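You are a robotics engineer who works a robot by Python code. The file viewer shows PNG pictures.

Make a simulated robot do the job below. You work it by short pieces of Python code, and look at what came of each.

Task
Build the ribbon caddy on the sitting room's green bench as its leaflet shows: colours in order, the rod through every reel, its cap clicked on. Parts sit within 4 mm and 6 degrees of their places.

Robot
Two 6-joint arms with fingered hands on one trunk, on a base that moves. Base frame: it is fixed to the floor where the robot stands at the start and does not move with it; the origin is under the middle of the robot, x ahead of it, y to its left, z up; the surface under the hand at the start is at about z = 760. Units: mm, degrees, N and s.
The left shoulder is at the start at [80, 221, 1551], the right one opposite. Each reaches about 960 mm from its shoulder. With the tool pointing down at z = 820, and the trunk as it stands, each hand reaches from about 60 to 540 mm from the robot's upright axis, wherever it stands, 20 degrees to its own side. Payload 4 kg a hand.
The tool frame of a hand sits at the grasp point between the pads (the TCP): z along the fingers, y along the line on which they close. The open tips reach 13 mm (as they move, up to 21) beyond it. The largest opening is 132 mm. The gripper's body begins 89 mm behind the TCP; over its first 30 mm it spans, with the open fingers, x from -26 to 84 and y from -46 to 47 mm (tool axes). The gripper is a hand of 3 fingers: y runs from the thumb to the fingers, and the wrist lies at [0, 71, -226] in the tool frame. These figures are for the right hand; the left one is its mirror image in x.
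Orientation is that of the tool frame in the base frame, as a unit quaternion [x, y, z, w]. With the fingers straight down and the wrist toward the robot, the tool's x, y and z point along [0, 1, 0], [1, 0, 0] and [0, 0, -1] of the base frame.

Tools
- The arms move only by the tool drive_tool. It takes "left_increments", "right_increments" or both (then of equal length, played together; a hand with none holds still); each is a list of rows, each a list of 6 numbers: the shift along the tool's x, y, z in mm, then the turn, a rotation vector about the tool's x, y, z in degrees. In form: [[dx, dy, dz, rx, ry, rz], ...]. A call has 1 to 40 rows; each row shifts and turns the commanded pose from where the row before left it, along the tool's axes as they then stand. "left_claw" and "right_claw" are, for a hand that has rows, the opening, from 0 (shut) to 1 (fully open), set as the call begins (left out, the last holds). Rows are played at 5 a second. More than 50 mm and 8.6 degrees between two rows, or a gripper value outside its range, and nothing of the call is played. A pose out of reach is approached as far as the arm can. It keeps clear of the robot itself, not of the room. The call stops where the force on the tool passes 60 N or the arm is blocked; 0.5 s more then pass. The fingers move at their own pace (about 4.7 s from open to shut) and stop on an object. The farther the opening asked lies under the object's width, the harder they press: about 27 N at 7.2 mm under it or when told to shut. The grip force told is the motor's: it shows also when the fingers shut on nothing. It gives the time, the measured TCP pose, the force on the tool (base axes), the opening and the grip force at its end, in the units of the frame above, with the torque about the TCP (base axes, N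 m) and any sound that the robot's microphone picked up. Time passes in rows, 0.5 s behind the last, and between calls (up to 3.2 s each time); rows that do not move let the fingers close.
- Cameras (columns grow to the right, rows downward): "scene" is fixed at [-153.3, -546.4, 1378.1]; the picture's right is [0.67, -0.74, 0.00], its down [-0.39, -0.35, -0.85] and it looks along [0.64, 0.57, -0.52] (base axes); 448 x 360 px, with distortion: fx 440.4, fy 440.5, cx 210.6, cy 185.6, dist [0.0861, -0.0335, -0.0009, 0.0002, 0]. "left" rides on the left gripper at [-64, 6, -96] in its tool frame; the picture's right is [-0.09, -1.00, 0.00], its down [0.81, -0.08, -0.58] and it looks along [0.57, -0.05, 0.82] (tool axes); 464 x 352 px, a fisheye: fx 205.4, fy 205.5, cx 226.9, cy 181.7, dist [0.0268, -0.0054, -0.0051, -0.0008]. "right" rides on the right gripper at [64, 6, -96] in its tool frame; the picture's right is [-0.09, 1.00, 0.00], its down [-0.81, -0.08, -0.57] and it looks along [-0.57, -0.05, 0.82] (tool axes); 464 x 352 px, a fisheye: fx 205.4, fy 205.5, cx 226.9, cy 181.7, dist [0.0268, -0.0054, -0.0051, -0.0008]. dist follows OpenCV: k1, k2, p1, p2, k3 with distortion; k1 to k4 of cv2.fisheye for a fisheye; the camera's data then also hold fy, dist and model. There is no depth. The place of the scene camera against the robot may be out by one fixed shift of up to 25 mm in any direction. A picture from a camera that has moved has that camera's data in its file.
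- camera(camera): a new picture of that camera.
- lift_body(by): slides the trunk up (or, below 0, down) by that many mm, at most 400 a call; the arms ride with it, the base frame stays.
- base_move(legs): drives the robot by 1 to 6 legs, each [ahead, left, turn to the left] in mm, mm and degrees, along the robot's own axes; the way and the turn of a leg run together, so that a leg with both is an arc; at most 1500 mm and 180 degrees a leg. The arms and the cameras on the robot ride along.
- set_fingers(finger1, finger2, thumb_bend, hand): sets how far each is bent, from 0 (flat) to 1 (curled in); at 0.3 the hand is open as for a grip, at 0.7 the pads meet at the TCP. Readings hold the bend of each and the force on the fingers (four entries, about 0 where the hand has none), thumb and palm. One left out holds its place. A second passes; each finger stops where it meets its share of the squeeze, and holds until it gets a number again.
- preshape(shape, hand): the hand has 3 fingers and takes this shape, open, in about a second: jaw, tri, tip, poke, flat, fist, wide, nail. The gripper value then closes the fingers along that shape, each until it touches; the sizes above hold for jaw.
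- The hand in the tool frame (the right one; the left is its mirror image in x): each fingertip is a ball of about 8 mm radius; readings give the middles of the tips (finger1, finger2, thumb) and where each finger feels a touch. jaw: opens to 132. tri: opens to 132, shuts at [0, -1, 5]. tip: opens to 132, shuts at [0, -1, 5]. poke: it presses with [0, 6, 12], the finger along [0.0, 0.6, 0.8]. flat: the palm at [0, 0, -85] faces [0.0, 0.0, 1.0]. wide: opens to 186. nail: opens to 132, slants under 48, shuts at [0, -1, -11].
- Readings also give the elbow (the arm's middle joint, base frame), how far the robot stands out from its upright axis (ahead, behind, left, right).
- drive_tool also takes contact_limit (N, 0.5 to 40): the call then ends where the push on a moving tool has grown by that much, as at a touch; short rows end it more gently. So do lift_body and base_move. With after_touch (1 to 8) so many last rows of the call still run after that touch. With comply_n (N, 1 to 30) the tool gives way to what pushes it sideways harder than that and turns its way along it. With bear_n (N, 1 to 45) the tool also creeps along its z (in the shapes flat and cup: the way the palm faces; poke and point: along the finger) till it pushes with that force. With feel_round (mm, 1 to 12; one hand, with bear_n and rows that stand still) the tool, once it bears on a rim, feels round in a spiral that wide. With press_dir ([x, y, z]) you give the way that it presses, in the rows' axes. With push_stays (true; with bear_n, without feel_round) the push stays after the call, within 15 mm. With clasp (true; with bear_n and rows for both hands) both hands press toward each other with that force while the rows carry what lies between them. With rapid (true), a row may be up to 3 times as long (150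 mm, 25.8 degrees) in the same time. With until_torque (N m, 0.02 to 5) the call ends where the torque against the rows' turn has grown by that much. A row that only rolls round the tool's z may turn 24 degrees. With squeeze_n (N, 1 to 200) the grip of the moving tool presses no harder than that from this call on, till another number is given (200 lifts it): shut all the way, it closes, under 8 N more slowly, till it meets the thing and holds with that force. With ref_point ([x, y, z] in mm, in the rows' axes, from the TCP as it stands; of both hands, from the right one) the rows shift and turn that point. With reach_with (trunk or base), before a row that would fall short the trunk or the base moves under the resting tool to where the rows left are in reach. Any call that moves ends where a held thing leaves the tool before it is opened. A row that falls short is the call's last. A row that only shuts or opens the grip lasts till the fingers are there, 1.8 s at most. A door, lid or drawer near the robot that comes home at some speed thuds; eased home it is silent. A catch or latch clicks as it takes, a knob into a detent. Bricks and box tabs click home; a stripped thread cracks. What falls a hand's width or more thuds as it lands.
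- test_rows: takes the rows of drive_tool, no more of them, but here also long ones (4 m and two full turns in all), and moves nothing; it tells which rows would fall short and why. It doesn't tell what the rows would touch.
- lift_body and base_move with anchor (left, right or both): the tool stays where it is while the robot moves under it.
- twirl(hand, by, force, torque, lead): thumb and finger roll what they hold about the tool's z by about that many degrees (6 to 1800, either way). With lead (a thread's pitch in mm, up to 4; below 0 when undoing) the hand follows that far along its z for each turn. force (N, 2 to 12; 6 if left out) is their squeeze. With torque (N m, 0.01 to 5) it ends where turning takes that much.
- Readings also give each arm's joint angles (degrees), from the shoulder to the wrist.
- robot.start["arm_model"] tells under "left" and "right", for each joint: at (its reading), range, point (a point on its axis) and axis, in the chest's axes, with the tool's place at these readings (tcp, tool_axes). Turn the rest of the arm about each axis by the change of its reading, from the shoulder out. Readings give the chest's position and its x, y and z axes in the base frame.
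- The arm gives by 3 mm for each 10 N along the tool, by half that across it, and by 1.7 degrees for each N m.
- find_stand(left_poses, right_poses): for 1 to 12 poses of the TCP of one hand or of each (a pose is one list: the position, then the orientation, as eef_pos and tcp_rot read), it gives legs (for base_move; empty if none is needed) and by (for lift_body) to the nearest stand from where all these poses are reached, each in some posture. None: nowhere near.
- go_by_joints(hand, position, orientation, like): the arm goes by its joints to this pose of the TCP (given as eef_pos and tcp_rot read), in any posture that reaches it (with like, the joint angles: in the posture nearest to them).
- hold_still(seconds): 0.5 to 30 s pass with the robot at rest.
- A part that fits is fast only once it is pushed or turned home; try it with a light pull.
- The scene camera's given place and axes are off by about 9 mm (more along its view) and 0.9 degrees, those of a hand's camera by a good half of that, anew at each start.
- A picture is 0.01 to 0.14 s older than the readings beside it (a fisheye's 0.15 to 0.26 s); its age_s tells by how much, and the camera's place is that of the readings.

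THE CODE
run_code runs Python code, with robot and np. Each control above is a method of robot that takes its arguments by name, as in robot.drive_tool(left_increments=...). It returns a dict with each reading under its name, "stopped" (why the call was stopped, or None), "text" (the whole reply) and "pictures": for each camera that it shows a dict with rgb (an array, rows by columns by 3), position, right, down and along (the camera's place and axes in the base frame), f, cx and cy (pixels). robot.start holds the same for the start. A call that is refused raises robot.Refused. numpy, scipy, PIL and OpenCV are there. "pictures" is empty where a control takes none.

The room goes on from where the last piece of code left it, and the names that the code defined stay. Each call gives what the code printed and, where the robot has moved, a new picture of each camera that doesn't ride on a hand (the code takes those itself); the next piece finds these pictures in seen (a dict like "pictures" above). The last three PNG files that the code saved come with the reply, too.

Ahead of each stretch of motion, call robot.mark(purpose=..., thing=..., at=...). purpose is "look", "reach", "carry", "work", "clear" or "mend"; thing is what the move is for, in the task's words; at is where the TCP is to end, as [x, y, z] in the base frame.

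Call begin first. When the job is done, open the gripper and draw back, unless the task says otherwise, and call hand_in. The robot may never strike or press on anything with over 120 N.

Request:
begin()

```text
The code runs in /workdir/runs/start0.
clock: 0.0
left_eef_pos: [729.7, 219.8, 1021.1]
left_tcp_rot: [0.685, 0.685, 0.175, 0.175]
left_wrist_force: [-0.7, -0.5, 1.1]
left_ft_torque: [0.02, -0.03, -0.01]
left_grip_width: 132.0
left_grasp_force: 0.1
left_shape: jaw
left_bend: [0.3, 0.3, 0.3]
left_finger forces: [0.0, 0.0, 0.0, 0.0, 0.1, 0.0]
left_fingertips: [[-12.2, 74.0, 5.1], [12.4, 74.1, 5.1], [0.0, -75.4, 4.1]]
left_joint angles: [0.0, 36.7, 0.0, 56.7, 0.0, -104.5, 0.0]
left_elbow: [333.2, 219.3, 1272.8]
right_eef_pos: [635.6, -268.3, 978.0]
right_tcp_rot: [0.707, 0.707, 0.0, -0.001]
right_wrist_force: [-0.5, -0.1, -0.4]
right_ft_torque: [0.02, 0.0, -0.01]
right_grip_width: 131.8
right_grasp_force: 0.1
right_shape: jaw
right_bend: [0.3, 0.3, 0.3]
right_finger forces: [0.1, 0.0, 0.0, 0.0, 0.1, 0.1]
right_fingertips: [[12.5, 74.5, 5.1], [-11.2, 74.2, 4.7], [-0.8, -74.8, 3.8]]
right_joint angles: [4.4, 47.1, 0.0, 29.2, -3.2, -116.1, -4.8]
right_elbow: [380.4, -243.9, 1324.2]
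trunk travel left (down, up): [-804.0, 36.0]
robot x, y, heading: [-0.4, -2.5, 0.0]
stands out: [807.0, 290.0, 292.0, 311.0]
chest position: [6.1, -0.3, 1551.9]
chest axes: [[1.0, 0.0, -0.0038], [0.0, 1.0, 0.0001], [0.0038, -0.0001, 1.0]]
at 0 s; pictures: scene
```

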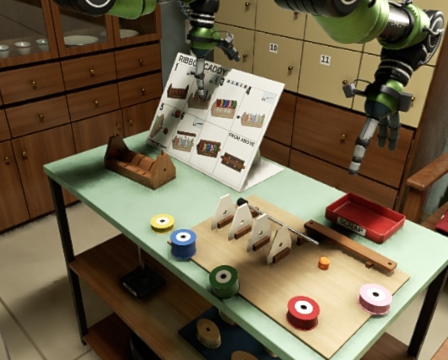

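```python
from PIL import Image
import cv2, os
print(robot.start.keys())
print(robot.start['arm_model'])
def save(p,name,s=3,crop=None):
    a=p['rgb'] if isinstance(p,dict) else p
    im=Image.fromarray(np.array(a).astype('uint8'))
    if crop: im=im.crop(crop)
    im=im.resize((int(im.width*s),int(im.height*s)),Image.LANCZOS); im.save(name)
P={}
for c in ['scene','left','right']:
    r=robot.camera(camera=c)
    p=r['pictures'][c]; P[c+'0']=p
    print({k:v for k,v in p.items() if k!='rgb'})
    save(p,c+'0.png')
print(os.getcwd())
```

```text
dict_keys(['stopped', 'text', 'clock', 'left_eef_pos', 'left_tcp_rot', 'left_wrist_force', 'left_ft_torque', 'left_grip_width', 'left_grasp_force', 'left_shape', 'left_bend', 'left_finger forces', 'left_fingertips', 'left_joint angles', 'left_elbow', 'right_eef_pos', 'right_tcp_rot', 'right_wrist_force', 'right_ft_torque', 'right_grip_width', 'right_grasp_force', 'right_shape', 'right_bend', 'right_finger forces', 'right_fingertips', 'right_joint angles', 'right_elbow', 'trunk travel left (down, up)', 'robot x, y, heading', 'stands out', 'chest position', 'chest axes', 'pictures', 'arm_model'])
{'left': {'at': [0.0, 36.66, 0.0, 56.68, 0.0, -104.54, -0.01], 'range': [[-107.0, 107.0], [-66.0, 124.0], [0.0, 0.0], [2.0, 147.0], [-164.0, 164.0], [-115.0, 115.0], [-172.0, 172.0]], 'point': [[73.8, 221.1, 104.0], [74.2, 221.0, 0.4], [141.7, 221.0, -89.6], [329.5, 221.0, -276.8], [441.1, 221.0, -307.9], [673.2, 221.0, -293.5], [659.9, 221.0, -362.2]], 'axis': [[-0.0038, 0.0001, 1.0], [0.0, -1.0, 0.0001], [0.0, 0.0, 0.0], [0.0, -1.0, 0.0001], [-0.9981, 0.0, -0.062], [0.0, -1.0, 0.0001], [0.1906, 0.0001, 0.9817]], 'slides': [False, False, False, False, False, False, False], 'tcp': [720.8, 221.0, -525.1], 'tool_axes': [[0.0001, 1.0, -0.0001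], [0.8745, 0.0, 0.485], [0.485, -0.0001, -0.8745]]}, 'right': {'at': [4.44, 47.09, 0.0, 29.22, -3.17, -116.06, -4.81], 'range': [[-107.0, 107.0], [-66.0, 124.0], [0.0, 0.0], [2.0, 147.0], [-164.0, 164.0], [-115.0, 115.0], [-172.0, 172.0]], 'point': [[73.8, -220.6, 104.1], [74.2, -220.6, 0.5], [156.6, -227.0, -75.8], [374.6, -243.9, -225.9], [471.9, -251.5, -288.3], [697.4, -269.0, -342.5], [652.7, -269.0, -396.4]], 'axis': [[0.0038, -0.0001, -1.0], [-0.0775, -0.997, -0.0002], [0.0, 0.0, 0.0], [-0.0775, -0.997, -0.0002], [0.9695, -0.0753, -0.233], [-0.0645, -0.9965, 0.0536], [-0.6381, -0.0001, -0.7699]], 'slides': [False, False, False, False, False, False, False], 'tcp': [628.0, -269.0, -568.6], 'tool_axes': [[0.0, 1.0, -0.0001], [1.0, 0.0, 0.006], [0.006, -0.0001, -1.0]]}}
{'position': array([-153.3, -546.4, 1378.1]), 'right': array([ 0.6674, -0.7447,  0.    ]), 'down': array([-0.389 , -0.3487, -0.8527]), 'along': array([ 0.635 ,  0.5691, -0.5224]), 'f': 440.4, 'cx': 210.6, 'cy': 185.6, 'fy': 440.5, 'dist': array([ 0.0861, -0.0335, -0.0009,  0.0002,  0.    ]), 'model': 'radial', 'age_s': 0.121}
{'position': array([ 687.4,  156.3, 1106.3]), 'right': array([-0.8739, -0.0929, -0.4773]), 'down': array([-0.3425,  0.8144,  0.4684]), 'along': array([ 0.3452,  0.5727, -0.7435]), 'f': 205.4, 'cx': 226.9, 'cy': 181.7, 'fy': 205.5, 'dist': array([ 0.0268, -0.0054, -0.0051, -0.0008]), 'model': 'fisheye', 'age_s': 0.228}
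{'position': array([ 640.5, -206.2, 1074.5]), 'right': array([ 0.9957, -0.0928, -0.0013]), 'down': array([-0.0752, -0.8149,  0.5747]), 'along': array([-0.0545, -0.5721, -0.8184]), 'f': 205.4, 'cx': 226.9, 'cy': 181.7, 'fy': 205.5, 'dist': array([ 0.0268, -0.0054, -0.0051, -0.0008]), 'model': 'fisheye', 'age_s': 0.194}
/workdir/runs/start0
at 0 s; pictures: scene0.png, left0.png, right0.png
```

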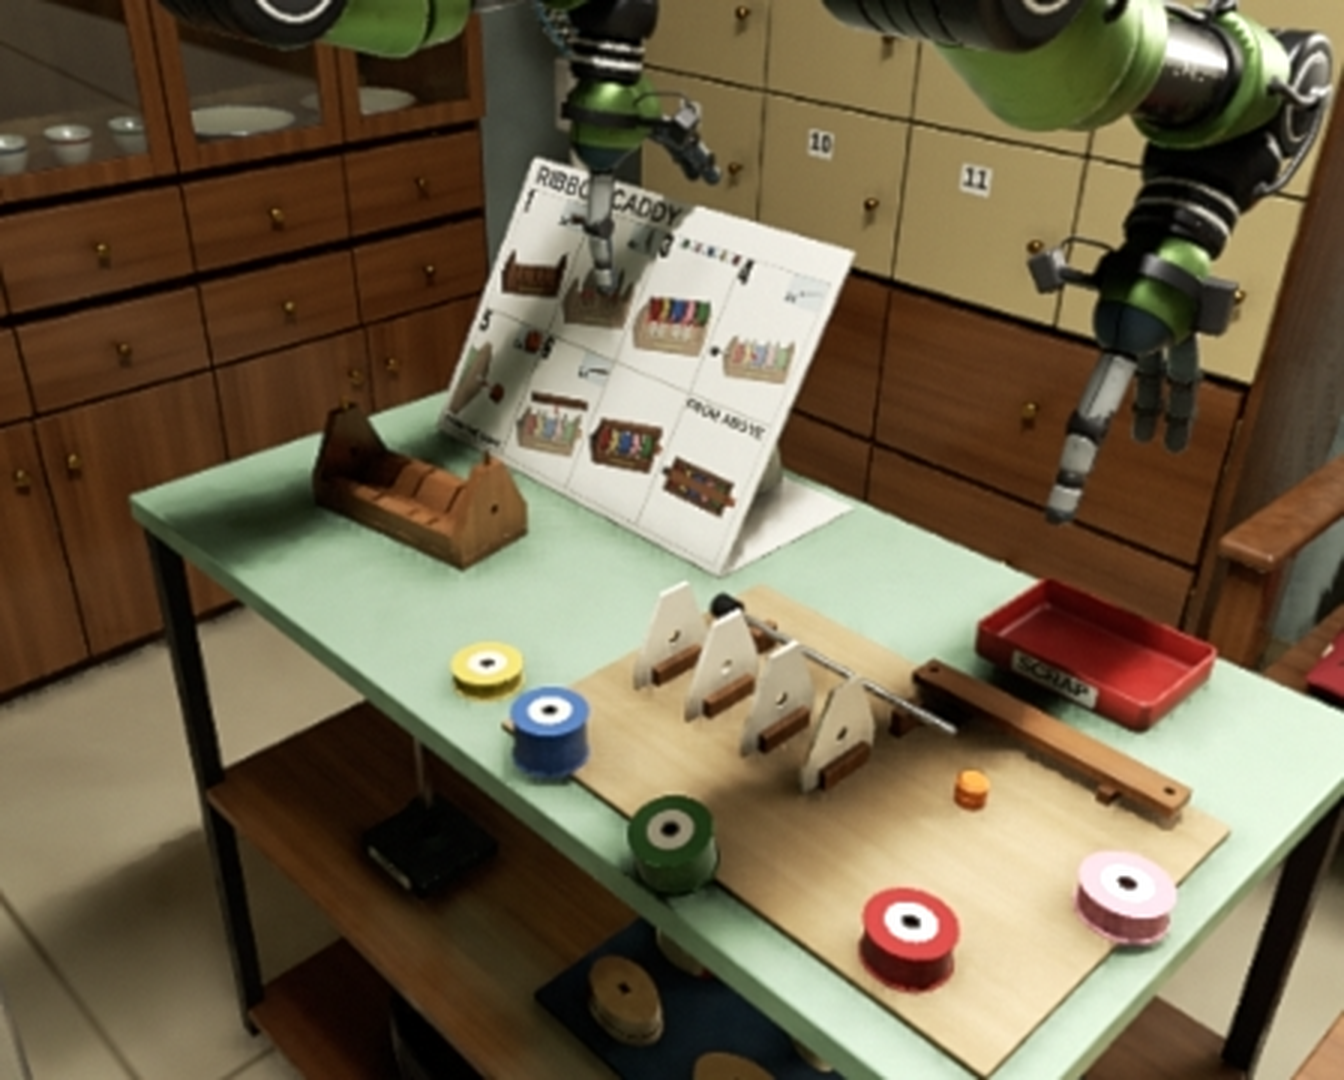

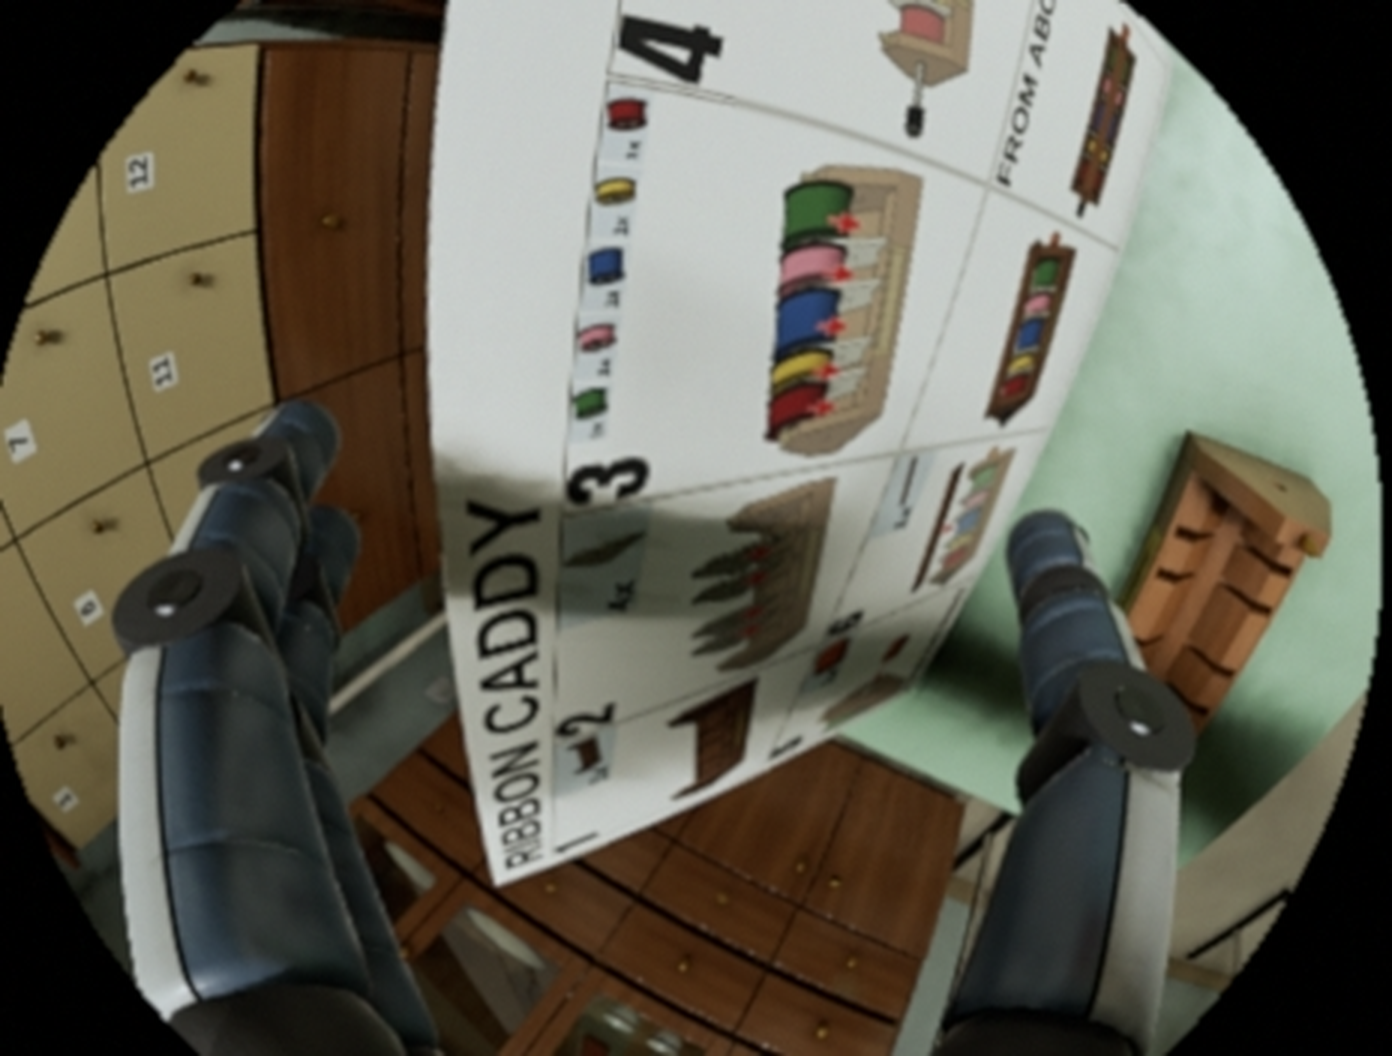

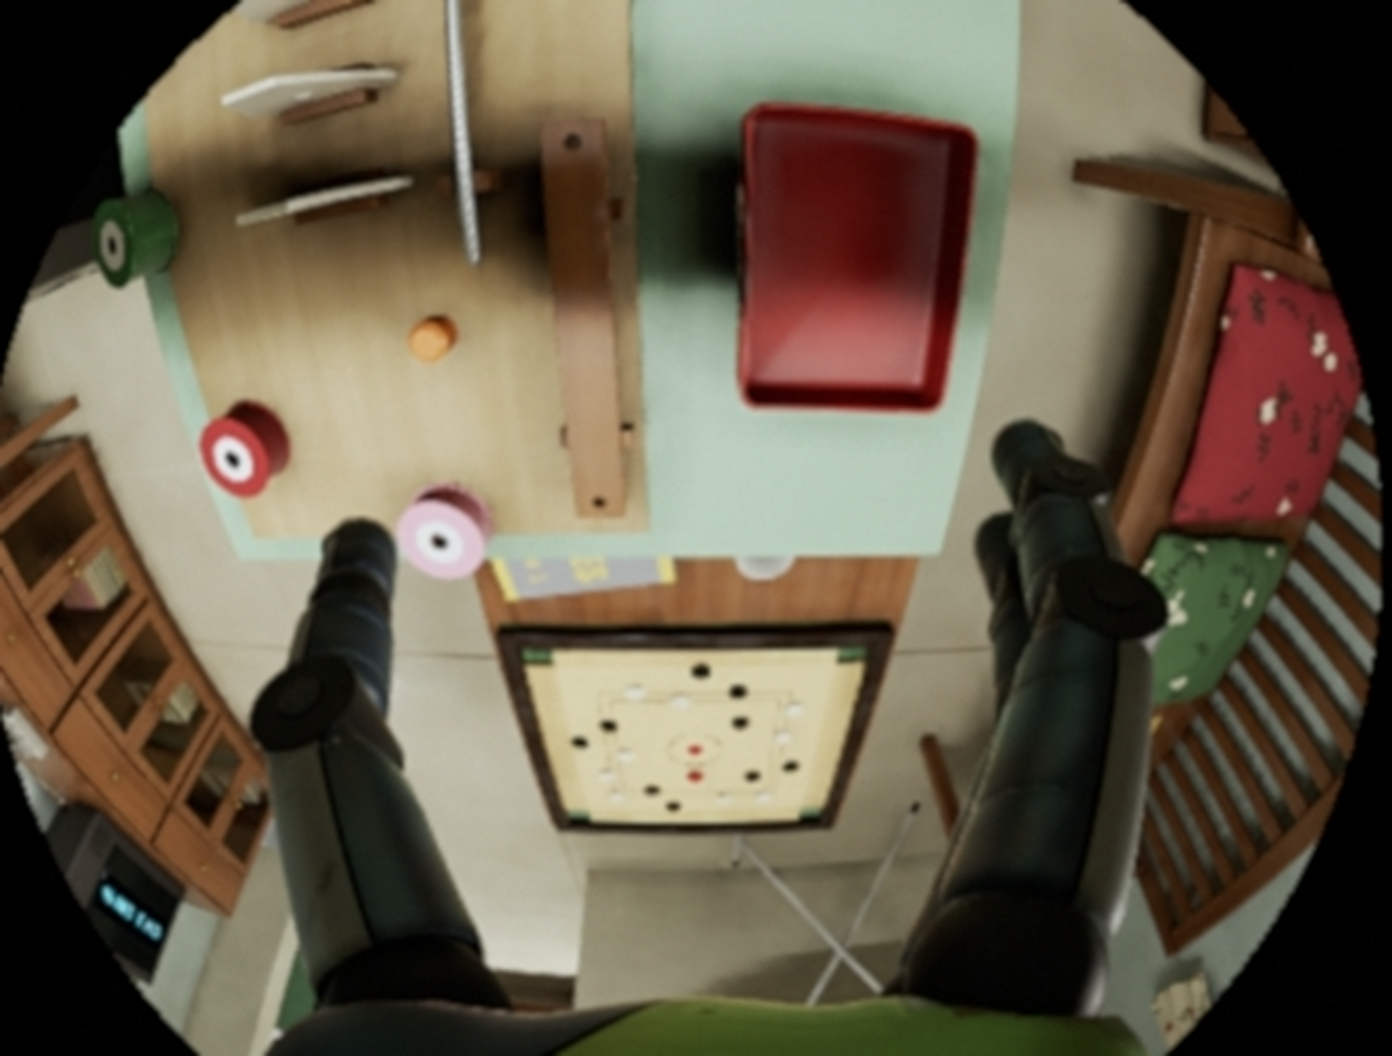

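```python
from scipy.spatial.transform import Rotation as Rot
from scipy.optimize import least_squares
np.set_printoptions(precision=2,suppress=True,linewidth=160)
def camR(p): return np.stack([p['right'],p['down'],p['along']],1)
def proj(p,X):
    X=np.asarray(X,float); sh=X.shape[:-1]; X=X.reshape(-1,3)
    c=(X-p['position'])@camR(p); d=p['dist']
    if p['model']=='fisheye':
        r=np.hypot(c[:,0],c[:,1])+1e-12; th=np.arctan2(r,c[:,2])
        td=th*(1+d[0]*th**2+d[1]*th**4+d[2]*th**6+d[3]*th**8)
        td=np.where(th>1.45,10,td)
        x=c[:,0]/r*td; y=c[:,1]/r*td
    else:
        a=c[:,0]/c[:,2]; b=c[:,1]/c[:,2]; r2=a*a+b*b
        k=1+d[0]*r2+d[1]*r2**2+d[4]*r2**3
        x=a*k+2*d[2]*a*b+d[3]*(r2+2*a*a); y=b*k+d[2]*(r2+2*b*b)+2*d[3]*a*b
    return np.stack([p['f']*x+p['cx'],p['fy']*y+p['cy']],1).reshape(sh+(2,))
def ray(p,uv):
    uv=np.asarray(uv,float).reshape(-1,1,2)
    K=np.array([[p['f'],0,p['cx']],[0,p['fy'],p['cy']],[0,0,1]])
    if p['model']=='fisheye': n=cv2.fisheye.undistortPoints(uv,K,np.array(p['dist'],float))
    else: n=cv2.undistortPoints(uv,K,np.array(p['dist'],float))
    n=n.reshape(-1,2); v=np.c_[n,np.ones(len(n))]@camR(p).T
    v/=np.linalg.norm(v,axis=1,keepdims=True)
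    return v[0] if len(v)==1 else v
def onz(p,uv,z):
    v=np.atleast_2d(ray(p,uv)); t=(z-p['position'][2])/v[:,2]; o=p['position']+v*t[:,None]
    return o[0] if len(o)==1 else o
def onplane(p,uv,o,n):
    v=np.atleast_2d(ray(p,uv)); t=((np.array(o)-p['position'])@n)/(v@n); r=p['position']+v*t[:,None]
    return r[0] if len(r)==1 else r
def tri(*obs):
    A=np.zeros((3,3));b=np.zeros(3);L=[]
    for p,uv in obs:
        v=ray(p,uv); M=np.eye(3)-np.outer(v,v); A+=M; b+=M@p['position']; L.append((M,p['position']))
    X=np.linalg.solve(A,b)
    return X,np.array([np.linalg.norm(M@(X-o)) for M,o in L])
def px(u,v,s=3,o=(0,0)): return np.array([(u+.5)/s-.5+o[0],(v+.5)/s-.5+o[1]])
def rect(p,o,ex,ey,w,h,s=3):
    g=np.mgrid[0:int(h*s),0:int(w*s)]/s
    X=np.array(o,float)+g[1][...,None]*np.array(ex,float)+g[0][...,None]*np.array(ey,float)
    uv=proj(p,X).astype('float32')
    return cv2.remap(np.array(p['rgb']).astype('uint8'),uv[...,0],uv[...,1],cv2.INTER_CUBIC)
S=P['scene0'];L0=P['left0'];R0=P['right0']
TL,e=tri((S,px(535,158)),(L0,px(497,884)));print(TL,e)
BR=onz(S,px(720,573),760);BL=onz(S,px(440,428),760);print(BR,BL)
ex=(BR-BL);w=np.linalg.norm(ex);ex/=w
ey=BL-TL;ey-=ex*(ey@ex);h=np.linalg.norm(ey);ey/=h;print(w,h,ex,ey)
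Image.fromarray(rect(L0,TL-20*ex-20*ey,ex,ey,w+40,h+40,3.3)).save('a.png')
Image.fromarray(rect(S,TL-20*ex-20*ey,ex,ey,w+40,h+40,3.3)).save('b.png')
for n,a,b in [('red',(911,921),(232,459)),('pink',(1127,883),(439,541)),('green',(670,829),(112,245)),('cap',(972,780),(428,342)),('h1',(931,669),(572,141)),('h2',(1169,790),(599,502)),('rodtip',(955,731),(475,262)),('mat',(1229,832),(648,532)),('mat2',(983,1073),(252,538))]:
    print(n,*tri((S,px(*a)),(R0,px(*b))))
for n,a,b in [('hole',(494,509),(1281,487)),('peg',(488,455),(1310,545)),('corner',(526,535),(1190,432))]:
    print(n,*tri((S,px(*a)),(L0,px(*b))))
save(S,'c.png',s=12,crop=(95,125,185,200))
```

```text
[ 794.55  436.06 1026.31] [7.64 7.64]
[630.12  52.83 760.  ] [657.83 455.78 760.  ]
403.90643925154774 299.8293611655524 [-0.07 -1.    0.  ] [-0.46  0.03 -0.89]
red [ 360.78 -306.73  799.52] [5.02 5.02]
pink [ 480.2  -381.37  793.84] [4.4 4.4]
green [ 321.03 -158.27  801.71] [5.42 5.42]
cap [ 505.51 -266.56  788.47] [5.51 5.51]
h1 [ 592.19 -183.75  790.67] [5.95 5.95]
h2 [ 578.65 -365.44  793.57] [4.43 4.43]
rodtip [ 539.83 -232.5   790.83] [4.48 4.48]
mat [ 598.48 -402.71  767.87] [5.52 5.52]
mat2 [ 319.15 -378.48  772.46] [4.48 4.48]
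hole [517.98 220.08 809.24] [1.2 1.2]
peg [519.33 225.01 860.16] [1.35 1.35]
corner [559.48 225.06 762.35] [0.81 0.81]
at 0 s; pictures: a.png, b.png, c.png
```

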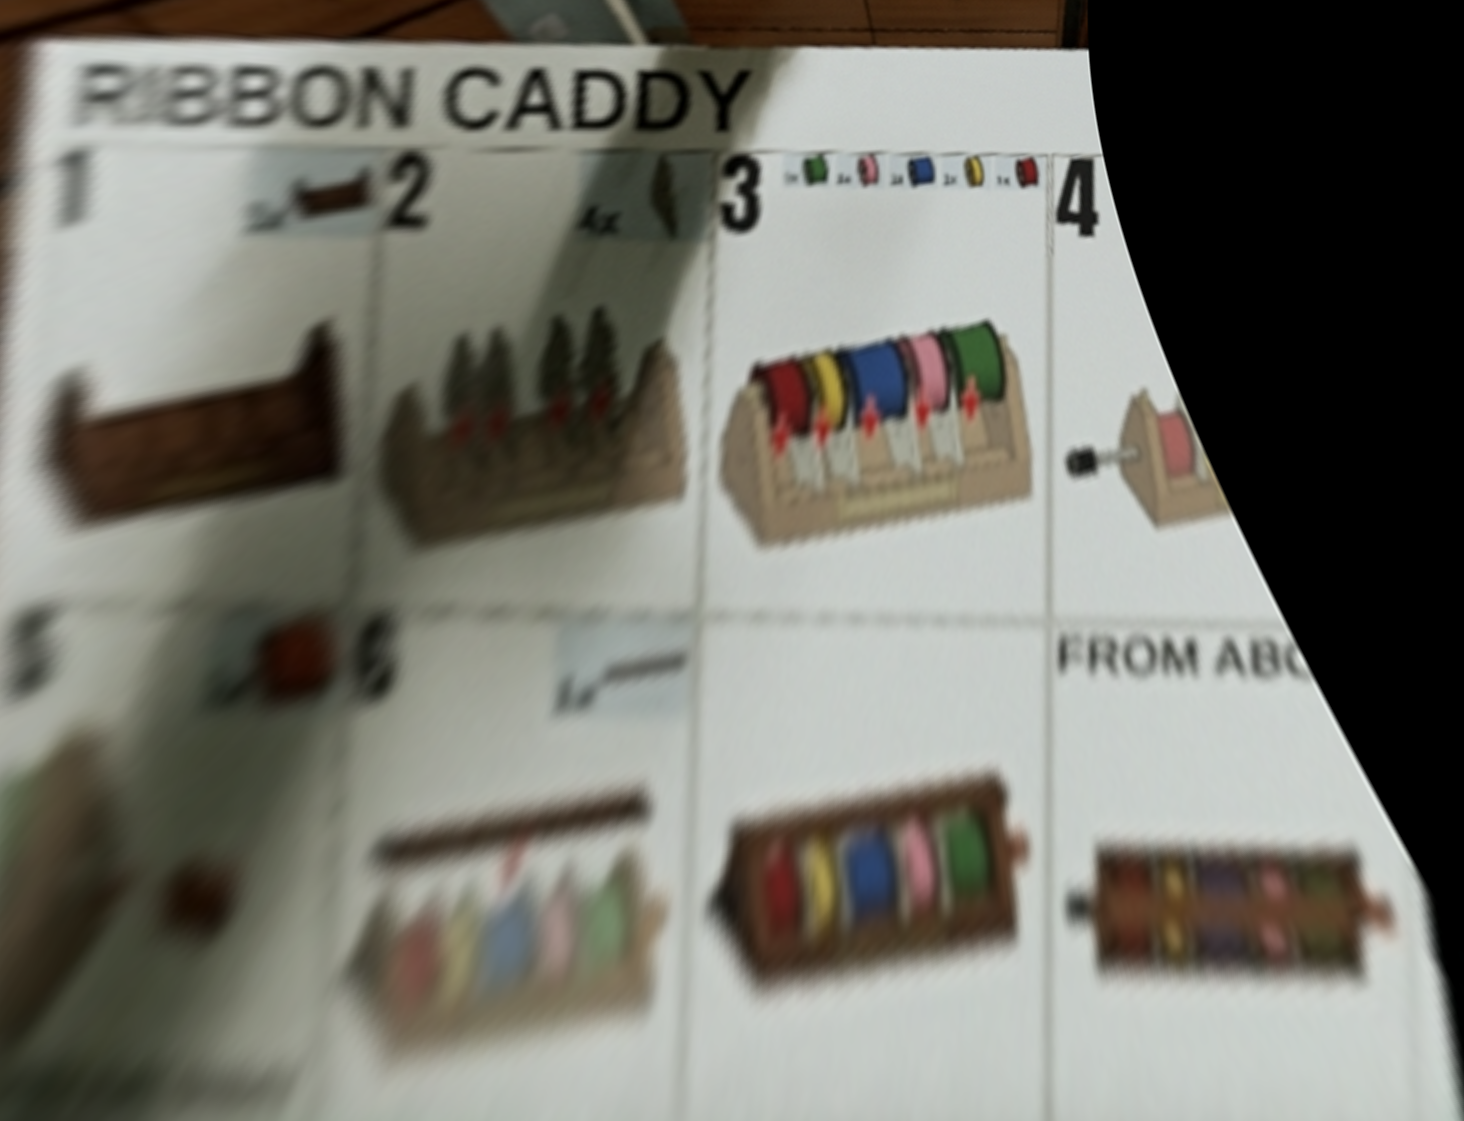

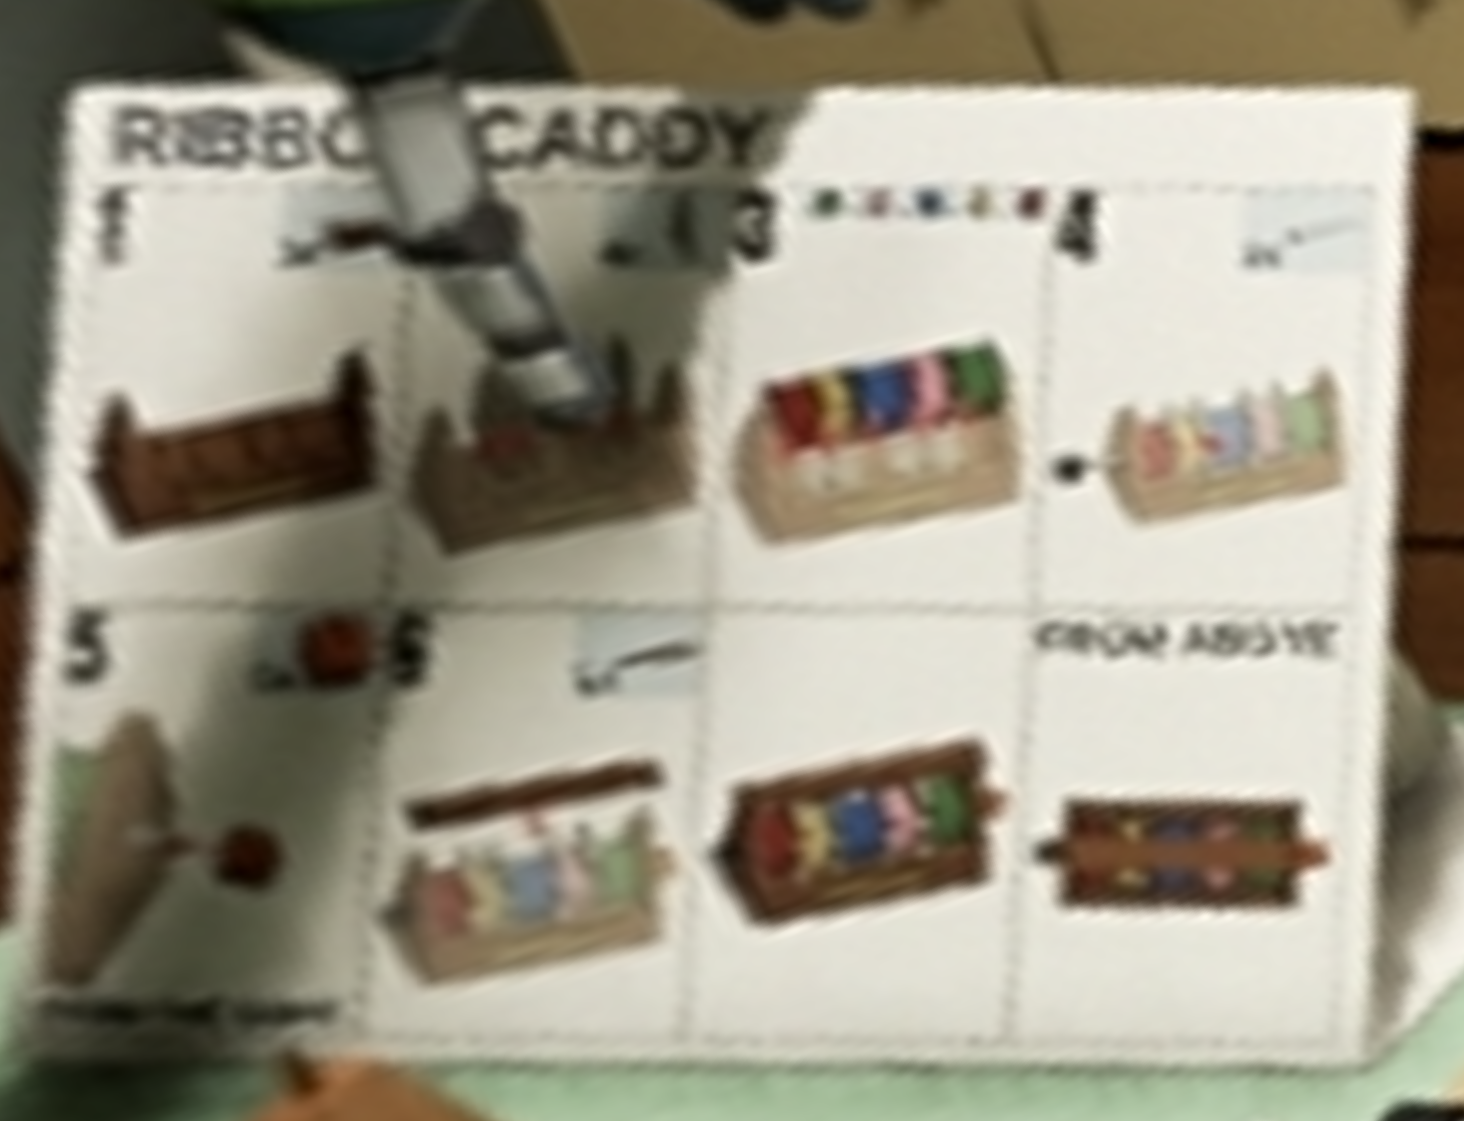

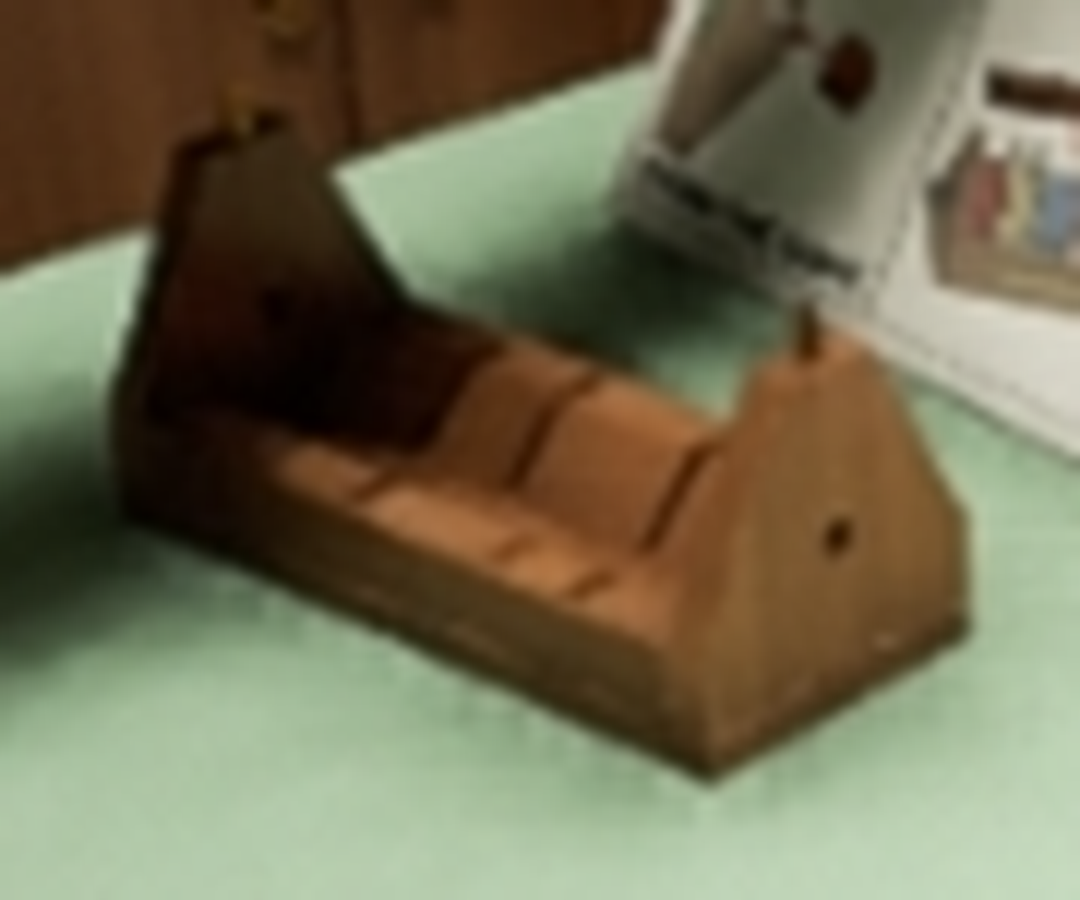

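```python
AM=robot.start['arm_model']; ST=dict(robot.start)
def fk(h,q,st=None,dz=0,full=False,dxy=(0,0)):
    st=st or ST; m=AM[h]; R=np.eye(3); t=np.zeros(3); pts=[]
    for i in range(7):
        a=np.array(m['axis'][i]); p=np.array(m['point'][i])
        pts.append(R@p+t)
        if np.linalg.norm(a)<.5: continue
        Ri=Rot.from_rotvec(a/np.linalg.norm(a)*np.radians(q[i]-m['at'][i])).as_matrix()
        t=t+R@(p-Ri@p); R=R@Ri
    C=np.array(st['chest axes']).T; c=np.array(st['chest position'])+[dxy[0],dxy[1],dz]
    pos=C@(R@np.array(m['tcp'])+t)+c; Rt=C@R@np.array(m['tool_axes']).T
    if full: return pos,Rt,np.array(pts)@C.T+c
    return pos,Rt
for h in ['left','right']:
    print(fk(h,ST[h+'_joint angles'],full=True))
save(S,'a.png',s=9,crop=(200,180,345,285))
save(R0,'b.png',s=7,crop=(25,0,225,200))
save(L0,'c.png',s=10,crop=(360,130,460,260))
```

```text
(array([ 725.52,  220.77, 1024.7 ]), array([[-0.  ,  0.88,  0.48],
       [ 1.  ,  0.  ,  0.  ],
       [ 0.  ,  0.48, -0.88]]), array([[  80.3 ,  220.79, 1655.64],
       [  80.3 ,  220.7 , 1552.04],
       [ 147.52,  220.71, 1461.83],
       [ 334.74,  220.73, 1274.05],
       [ 446.26,  220.73, 1242.64],
       [ 678.4 ,  220.73, 1256.4 ],
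       [ 664.96,  220.74, 1187.73]]))
(array([ 631.79, -268.98,  980.95]), array([[-0.,  1.,  0.],
       [ 1.,  0., -0.],
       [-0.,  0., -1.]]), array([[  80.3 , -220.91, 1655.7 ],
       [  80.3 , -220.9 , 1552.1 ],
       [ 162.43, -227.24, 1475.5 ],
       [ 379.9 , -243.97, 1324.6 ],
       [ 476.95, -251.5 , 1261.82],
       [ 702.25, -268.83, 1206.72],
       [ 657.3 , -268.89, 1153.03]]))
at 0 s; pictures: a.png, b.png, c.png
```

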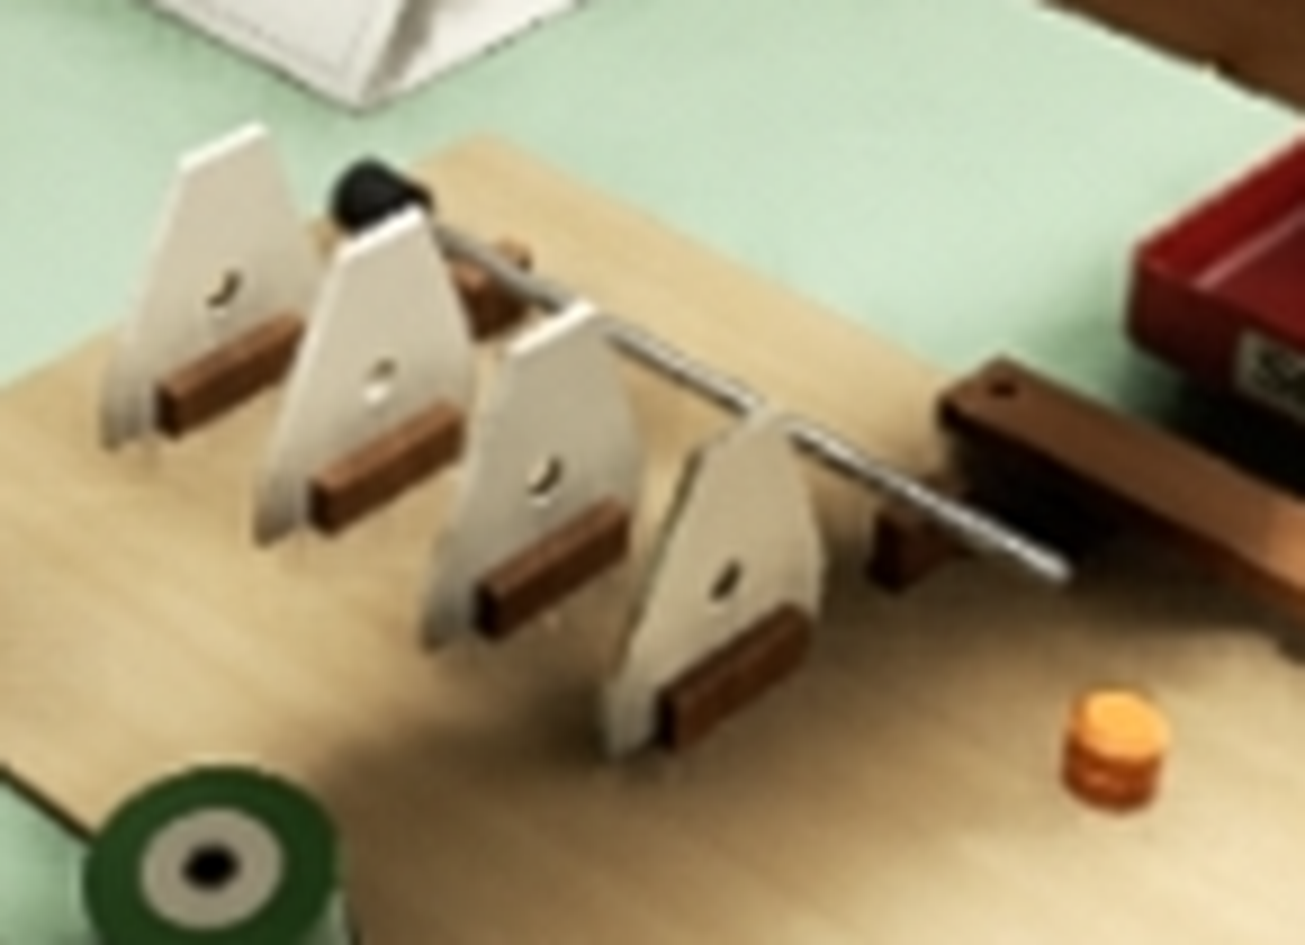

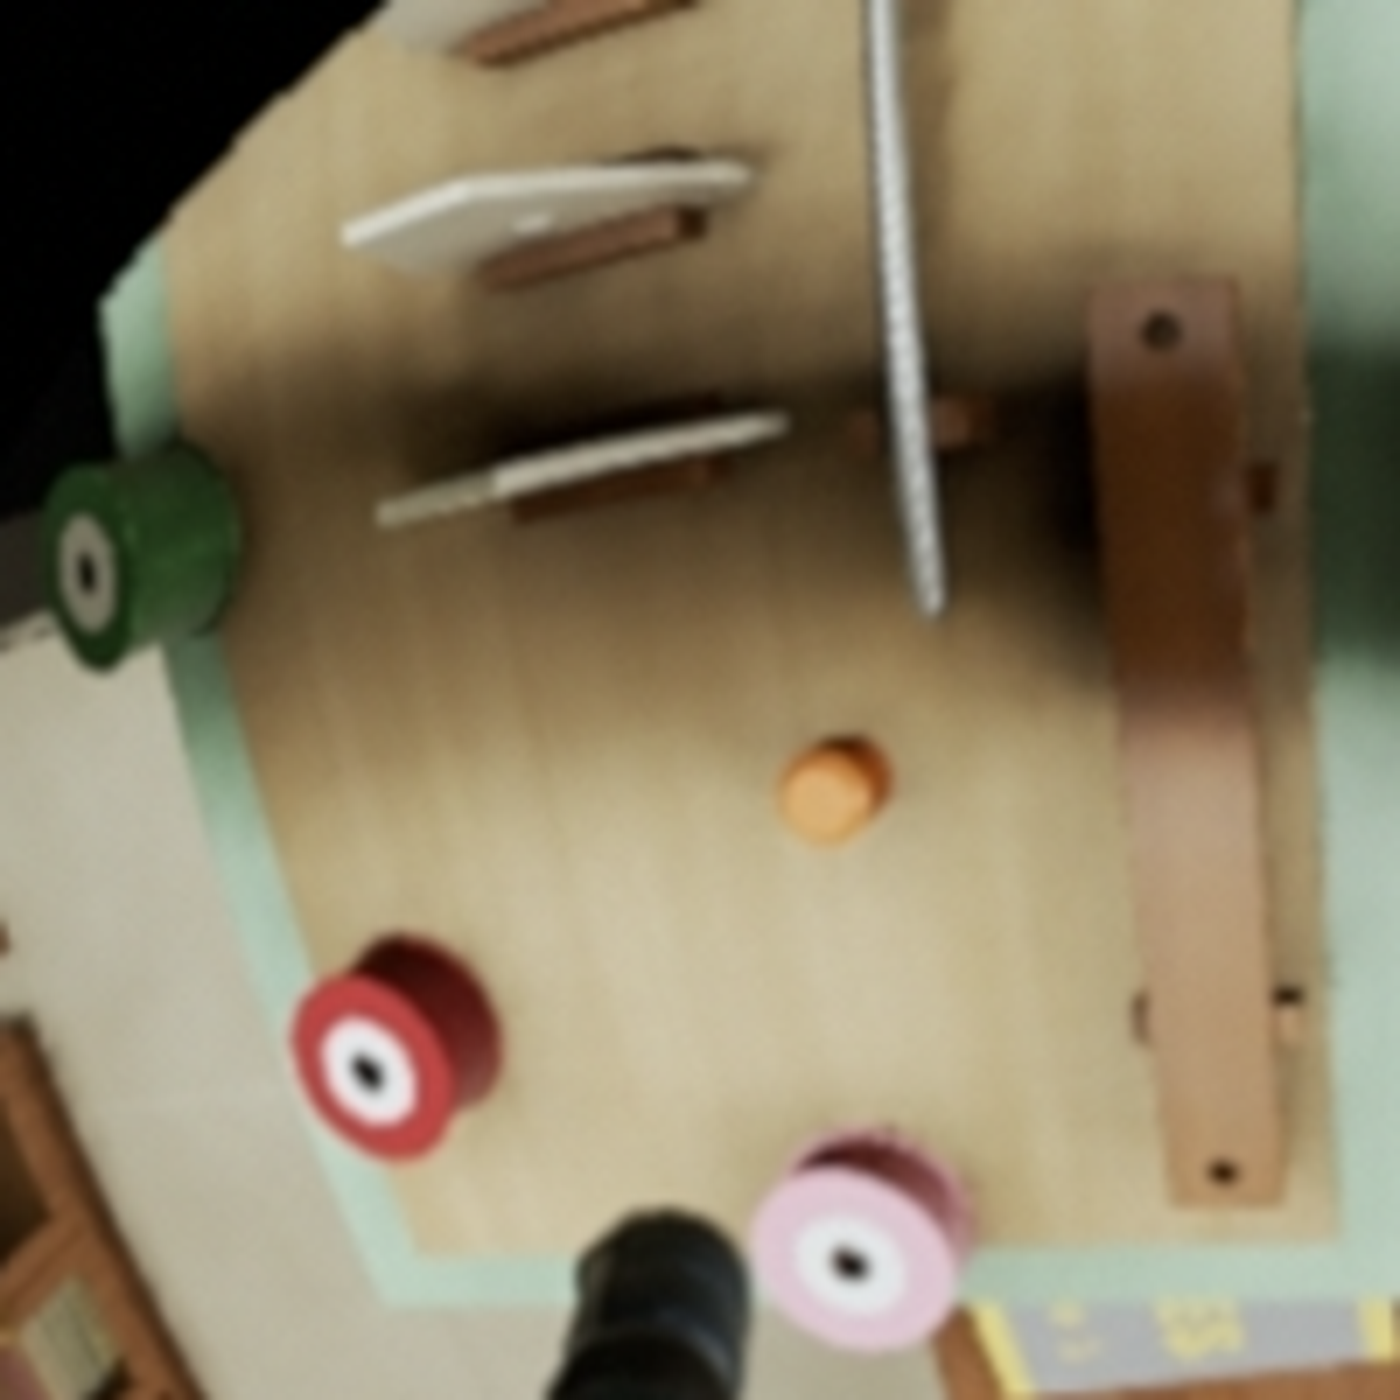

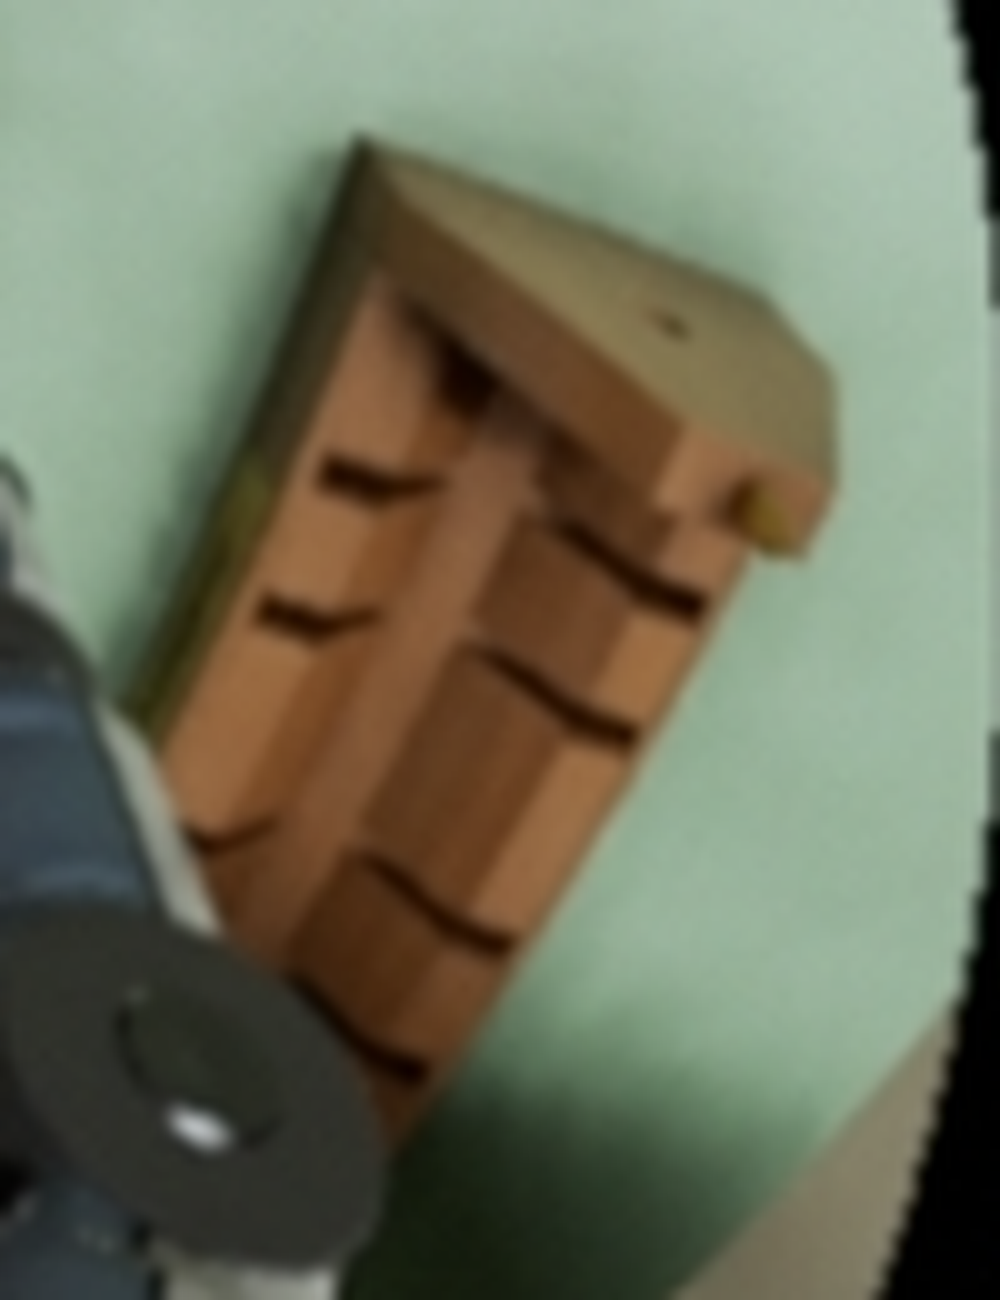

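```python
s9=lambda u,v:px(u,v,9,(200,180)); r7=lambda u,v:px(u,v,7,(25,0)); s12=lambda u,v:px(u,v,12,(95,125)); l10=lambda u,v:px(u,v,10,(360,130))
for n,a,b in [('d4a',(697,452),(378,517)),('d4b',(772,405),(497,485)),('d3a',(512,349),(346,238)),('d3b',(592,305),(465,187)),('d3hole',(545,480),(535,222))]:
    print(n,*tri((S,s9(*a)),(R0,r7(*b))))
for a in [(183,166),(260,127),(335,253),(415,212),(512,349),(592,305),(697,452),(772,405)]: print(onz(S,s9(*a),848))
for a in [(108,447),(260,545),(428,650),(612,758)]: print('bot',onz(S,s9(*a),770))
print('knob',onz(S,s9(375,200),791))
print('yellow',onz(S,px(487,663),782),'blue',onz(S,px(549,710),806))
print('peg2',onz(S,s12(238,95),860),'peg1',onz(S,s12(808,310),860))
for a in [(122,515),(712,785),(970,630)]: print('base',onz(S,s12(*a),763))
print('table',onz(S,px(133,497),763),onz(S,px(960,1078),763),onz(S,px(1340,712),763))
def ik(h,pos,Rt,q0,st=None,dz=0,dxy=(0,0)):
    idx=[0,1,3,4,5,6]; rg=np.array(AM[h]['range'])[idx]
    def mk(x):
        q=np.zeros(7);q[idx]=x;return q
    def f(x):
        p,R=fk(h,mk(x),st,dz,dxy=dxy); return np.r_[p-pos,Rot.from_matrix(R@Rt.T).as_rotvec()*300]
    x0=np.clip(np.array(q0,float)[idx],rg[:,0]+.1,rg[:,1]-.1)
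    s=least_squares(f,x0,bounds=(rg[:,0],rg[:,1]),max_nfev=40)
    return mk(s.x),np.linalg.norm(s.fun)
def frame(z,y):
    z=np.array(z,float);z/=np.linalg.norm(z);y=np.array(y,float);y=y-z*(y@z);y/=np.linalg.norm(y)
    return np.stack([np.cross(y,z),y,z],1)
import time;t=time.time()
for dz in [0,-150,-300]:
  for h in ['left','right']:
    for yy in [1,-1]:
      for tilt in [0,20]:
        Rt=frame([np.sin(np.radians(tilt)),0,-np.cos(np.radians(tilt))],[0,yy,0])
        out=[]
        for pos in [[440,-185,840],[470,-30,840],[520,260,850],[520,370,920]]:
            q,e=ik(h,np.array(pos),Rt,[0,30,0,50,0,-90,0],dz=dz); out.append(str(np.round(q[[0,1,3,4,5,6]]).astype(int))+(' ok' if e<1 else ' X%d'%e))
        print(dz,h,yy,tilt,*out)
print(time.time()-t)
```

```text
d4a [ 456.17 -182.56  846.  ] [5.24 5.24]
d4b [ 483.   -184.77  845.14] [5.56 5.56]
d3a [ 460.08 -128.85  844.94] [5.3 5.3]
d3b [ 487.53 -130.77  844.4 ] [4.54 4.54]
d3hole [ 474.2  -130.87  800.94] [5.06 5.06]
[465.79 -19.04 848.  ]
[491.98 -21.69 848.  ]
[461.29 -70.43 848.  ]
[487.69 -73.76 848.  ]
[ 458.09 -124.81  848.  ]
[ 484.46 -128.11  848.  ]
[ 454.19 -178.09  848.  ]
[ 479.69 -180.63  848.  ]
bot [445.93 -12.28 770.  ]
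bot [441.36 -66.1  770.  ]
bot [ 437.63 -120.67  770.  ]
bot [ 435.82 -174.7   770.  ]
knob [554.03 -11.43 791.  ]
yellow [382.52  83.28 782.  ] blue [351.93 -15.18 806.  ]
peg2 [508.44 406.62 860.  ] peg1 [522.15 228.1  860.  ]
base [466.51 414.49 763.  ]
base [478.56 220.04 763.  ]
base [563.15 226.23 763.  ]
table [359.18 551.57 763.  ] [ 313.19 -364.36  763.  ] [ 779.32 -408.3   763.  ]
0 left 1 0 [-43  24  45  40 -47 110] ok [-25  11  64  41 -63  99] ok [ 14  15  61  39 -88  70] ok [  27   18   68   36 -103   67] ok
0 left 1 20 [-50  14  58  24 -31 116] ok [-30   0  75  38 -44  92] ok [ 17   3  74  45 -77  55] ok [ 31   7  80  43 -94  52] ok
0 left -1 0 [-53  44  12 -23 -86 -29] X40 [-40  28  39 -30 -94 -45] ok [ -4  12  64 -40 -82 -78] ok [ 10  10  78 -40 -83 -97] ok
0 left -1 20 [-59  42  12 -34 -83 -11] X21 [-46  16  55 -40 -91 -30] ok [ -5   0  76 -45 -69 -63] ok [ 12  -1  90 -39 -66 -86] ok
0 right 1 0 [-17   2  75 -38 -90 -69] ok [-34  19  53 -32 -96 -52] ok [-51  49  12 -24 -83 -31] X106 [-56  56  12 -21 -87 -29] X138
0 right 1 20 [-21  -9  84 -45 -78 -51] ok [-40   8  65 -41 -90 -36] ok [-56  46  12 -35 -79 -15] X84 [-60  54  12 -33 -83 -15] X116
0 right -1 0 [  6   0  78  40 -84  78] ok [-17   7  69  41 -68  94] ok [-43  45  12  51 -35  96] X41 [-50  52  12  44 -34 109] X63
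0 right -1 20 [  7 -11  86  46 -69  61] ok [-21  -4  79  41 -50  84] ok [-49  42  12  50 -17  87] X13 [-55  50  12  30 -19 112] X36
-150 left 1 0 [-43  17  81  30 -71 130] ok [-25   8  94  36 -84 116] ok [  14   11   91   41 -108   87] ok [  25   17   91   41 -115   83] X37
-150 left 1 20 [-50   9  90  15 -57 129] ok [-30  -3 104  28 -66 109] ok [ 17   0 102  44 -95  73] ok [  31    9  104   48 -112   70] ok
-150 left -1 0 [ -53   39   44  -25 -115  -42] X8 [ -39   19   76  -34 -115  -62] X24 [  -4    9   93  -41 -102  -95] ok [  10   12  101  -40 -102 -113] ok
-150 left -1 20 [ -59   28   61  -38 -115  -32] ok [ -46   10   88  -43 -112  -49] ok [ -5  -2 105 -42 -87 -81] ok [  12    1  113  -35  -86 -101] ok
-150 right 1 0 [ -17   -1  104  -41 -110  -86] ok [ -33   13   85  -37 -115  -69] X17 [-51  59  12 -24 -98 -36] X44 [ -56   66   12  -22 -101  -33] X89
-150 right 1 20 [-21 -12 112 -44 -96 -69] ok [ -40    4   96  -44 -109  -55] ok [-57  57  12 -35 -94 -21] X17 [-61  64  12 -33 -97 -21] X63
-150 right -1 0 [   6   -3  106   41 -103   94] ok [-17   4  98  38 -89 111] ok [-43  38  49  32 -62 124] ok [-50  63  12  34 -48 123] X5
-150 right -1 20 [  7 -15 115  42 -87  78] ok [-21  -7 108  32 -71 101] ok [-49  27  65  17 -51 126] ok [-55  45  46  12 -49 133] ok
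-300 left 1 0 [-43  23  99  28 -91 141] ok [ -25   14  111   37 -103  131] ok [  13   14  108   47 -115  104] X48 [  24   20  107   50 -115  100] X115
-300 left 1 20 [-50  14 108  13 -81 135] ok [-30   4 122  25 -89 121] ok [  17    7  120   49 -113   91] ok [  30   14  119   54 -115   88] X54
-300 left -1 0 [ -53   72    2  -25 -114  -39] X72 [ -36   17   97  -41 -115  -78] X113 [  -4   15  110  -46 -115 -112] X21 [  10   22  113  -45 -115 -129] X17
-300 left -1 20 [ -57   26   82  -46 -115  -49] X87 [ -43   10  108  -50 -115  -67] X61 [  -5    5  123  -44 -106  -99] ok [  12   13  127  -37 -107 -117] ok
-300 right 1 0 [ -14    0  123  -46 -115 -103] X59 [ -31   11  106  -43 -115  -85] X102 [ -51   70   12  -26 -113  -42] X4 [ -56   77   12  -23 -114  -38] X63
-300 right 1 20 [ -21   -5  132  -50 -115  -89] ok [ -38    5  116  -51 -115  -73] X46 [ -57   57   35  -40 -115  -36] X18 [ -61   75   12  -36 -110  -28] X33
-300 right -1 0 [   4    2  124   46 -115  112] X30 [ -17   11  115   40 -108  126] ok [-43  40  71  28 -82 137] ok [-50  59  46  26 -74 140] ok
-300 right -1 20 [   7   -7  135   44 -107   97] ok [-21   0 127  30 -93 115] ok [-49  30  85  14 -74 132] ok [-55  48  65   9 -70 138] ok
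1.2899940013885498
at 0 s; pictures: none, as the robot has not moved
```

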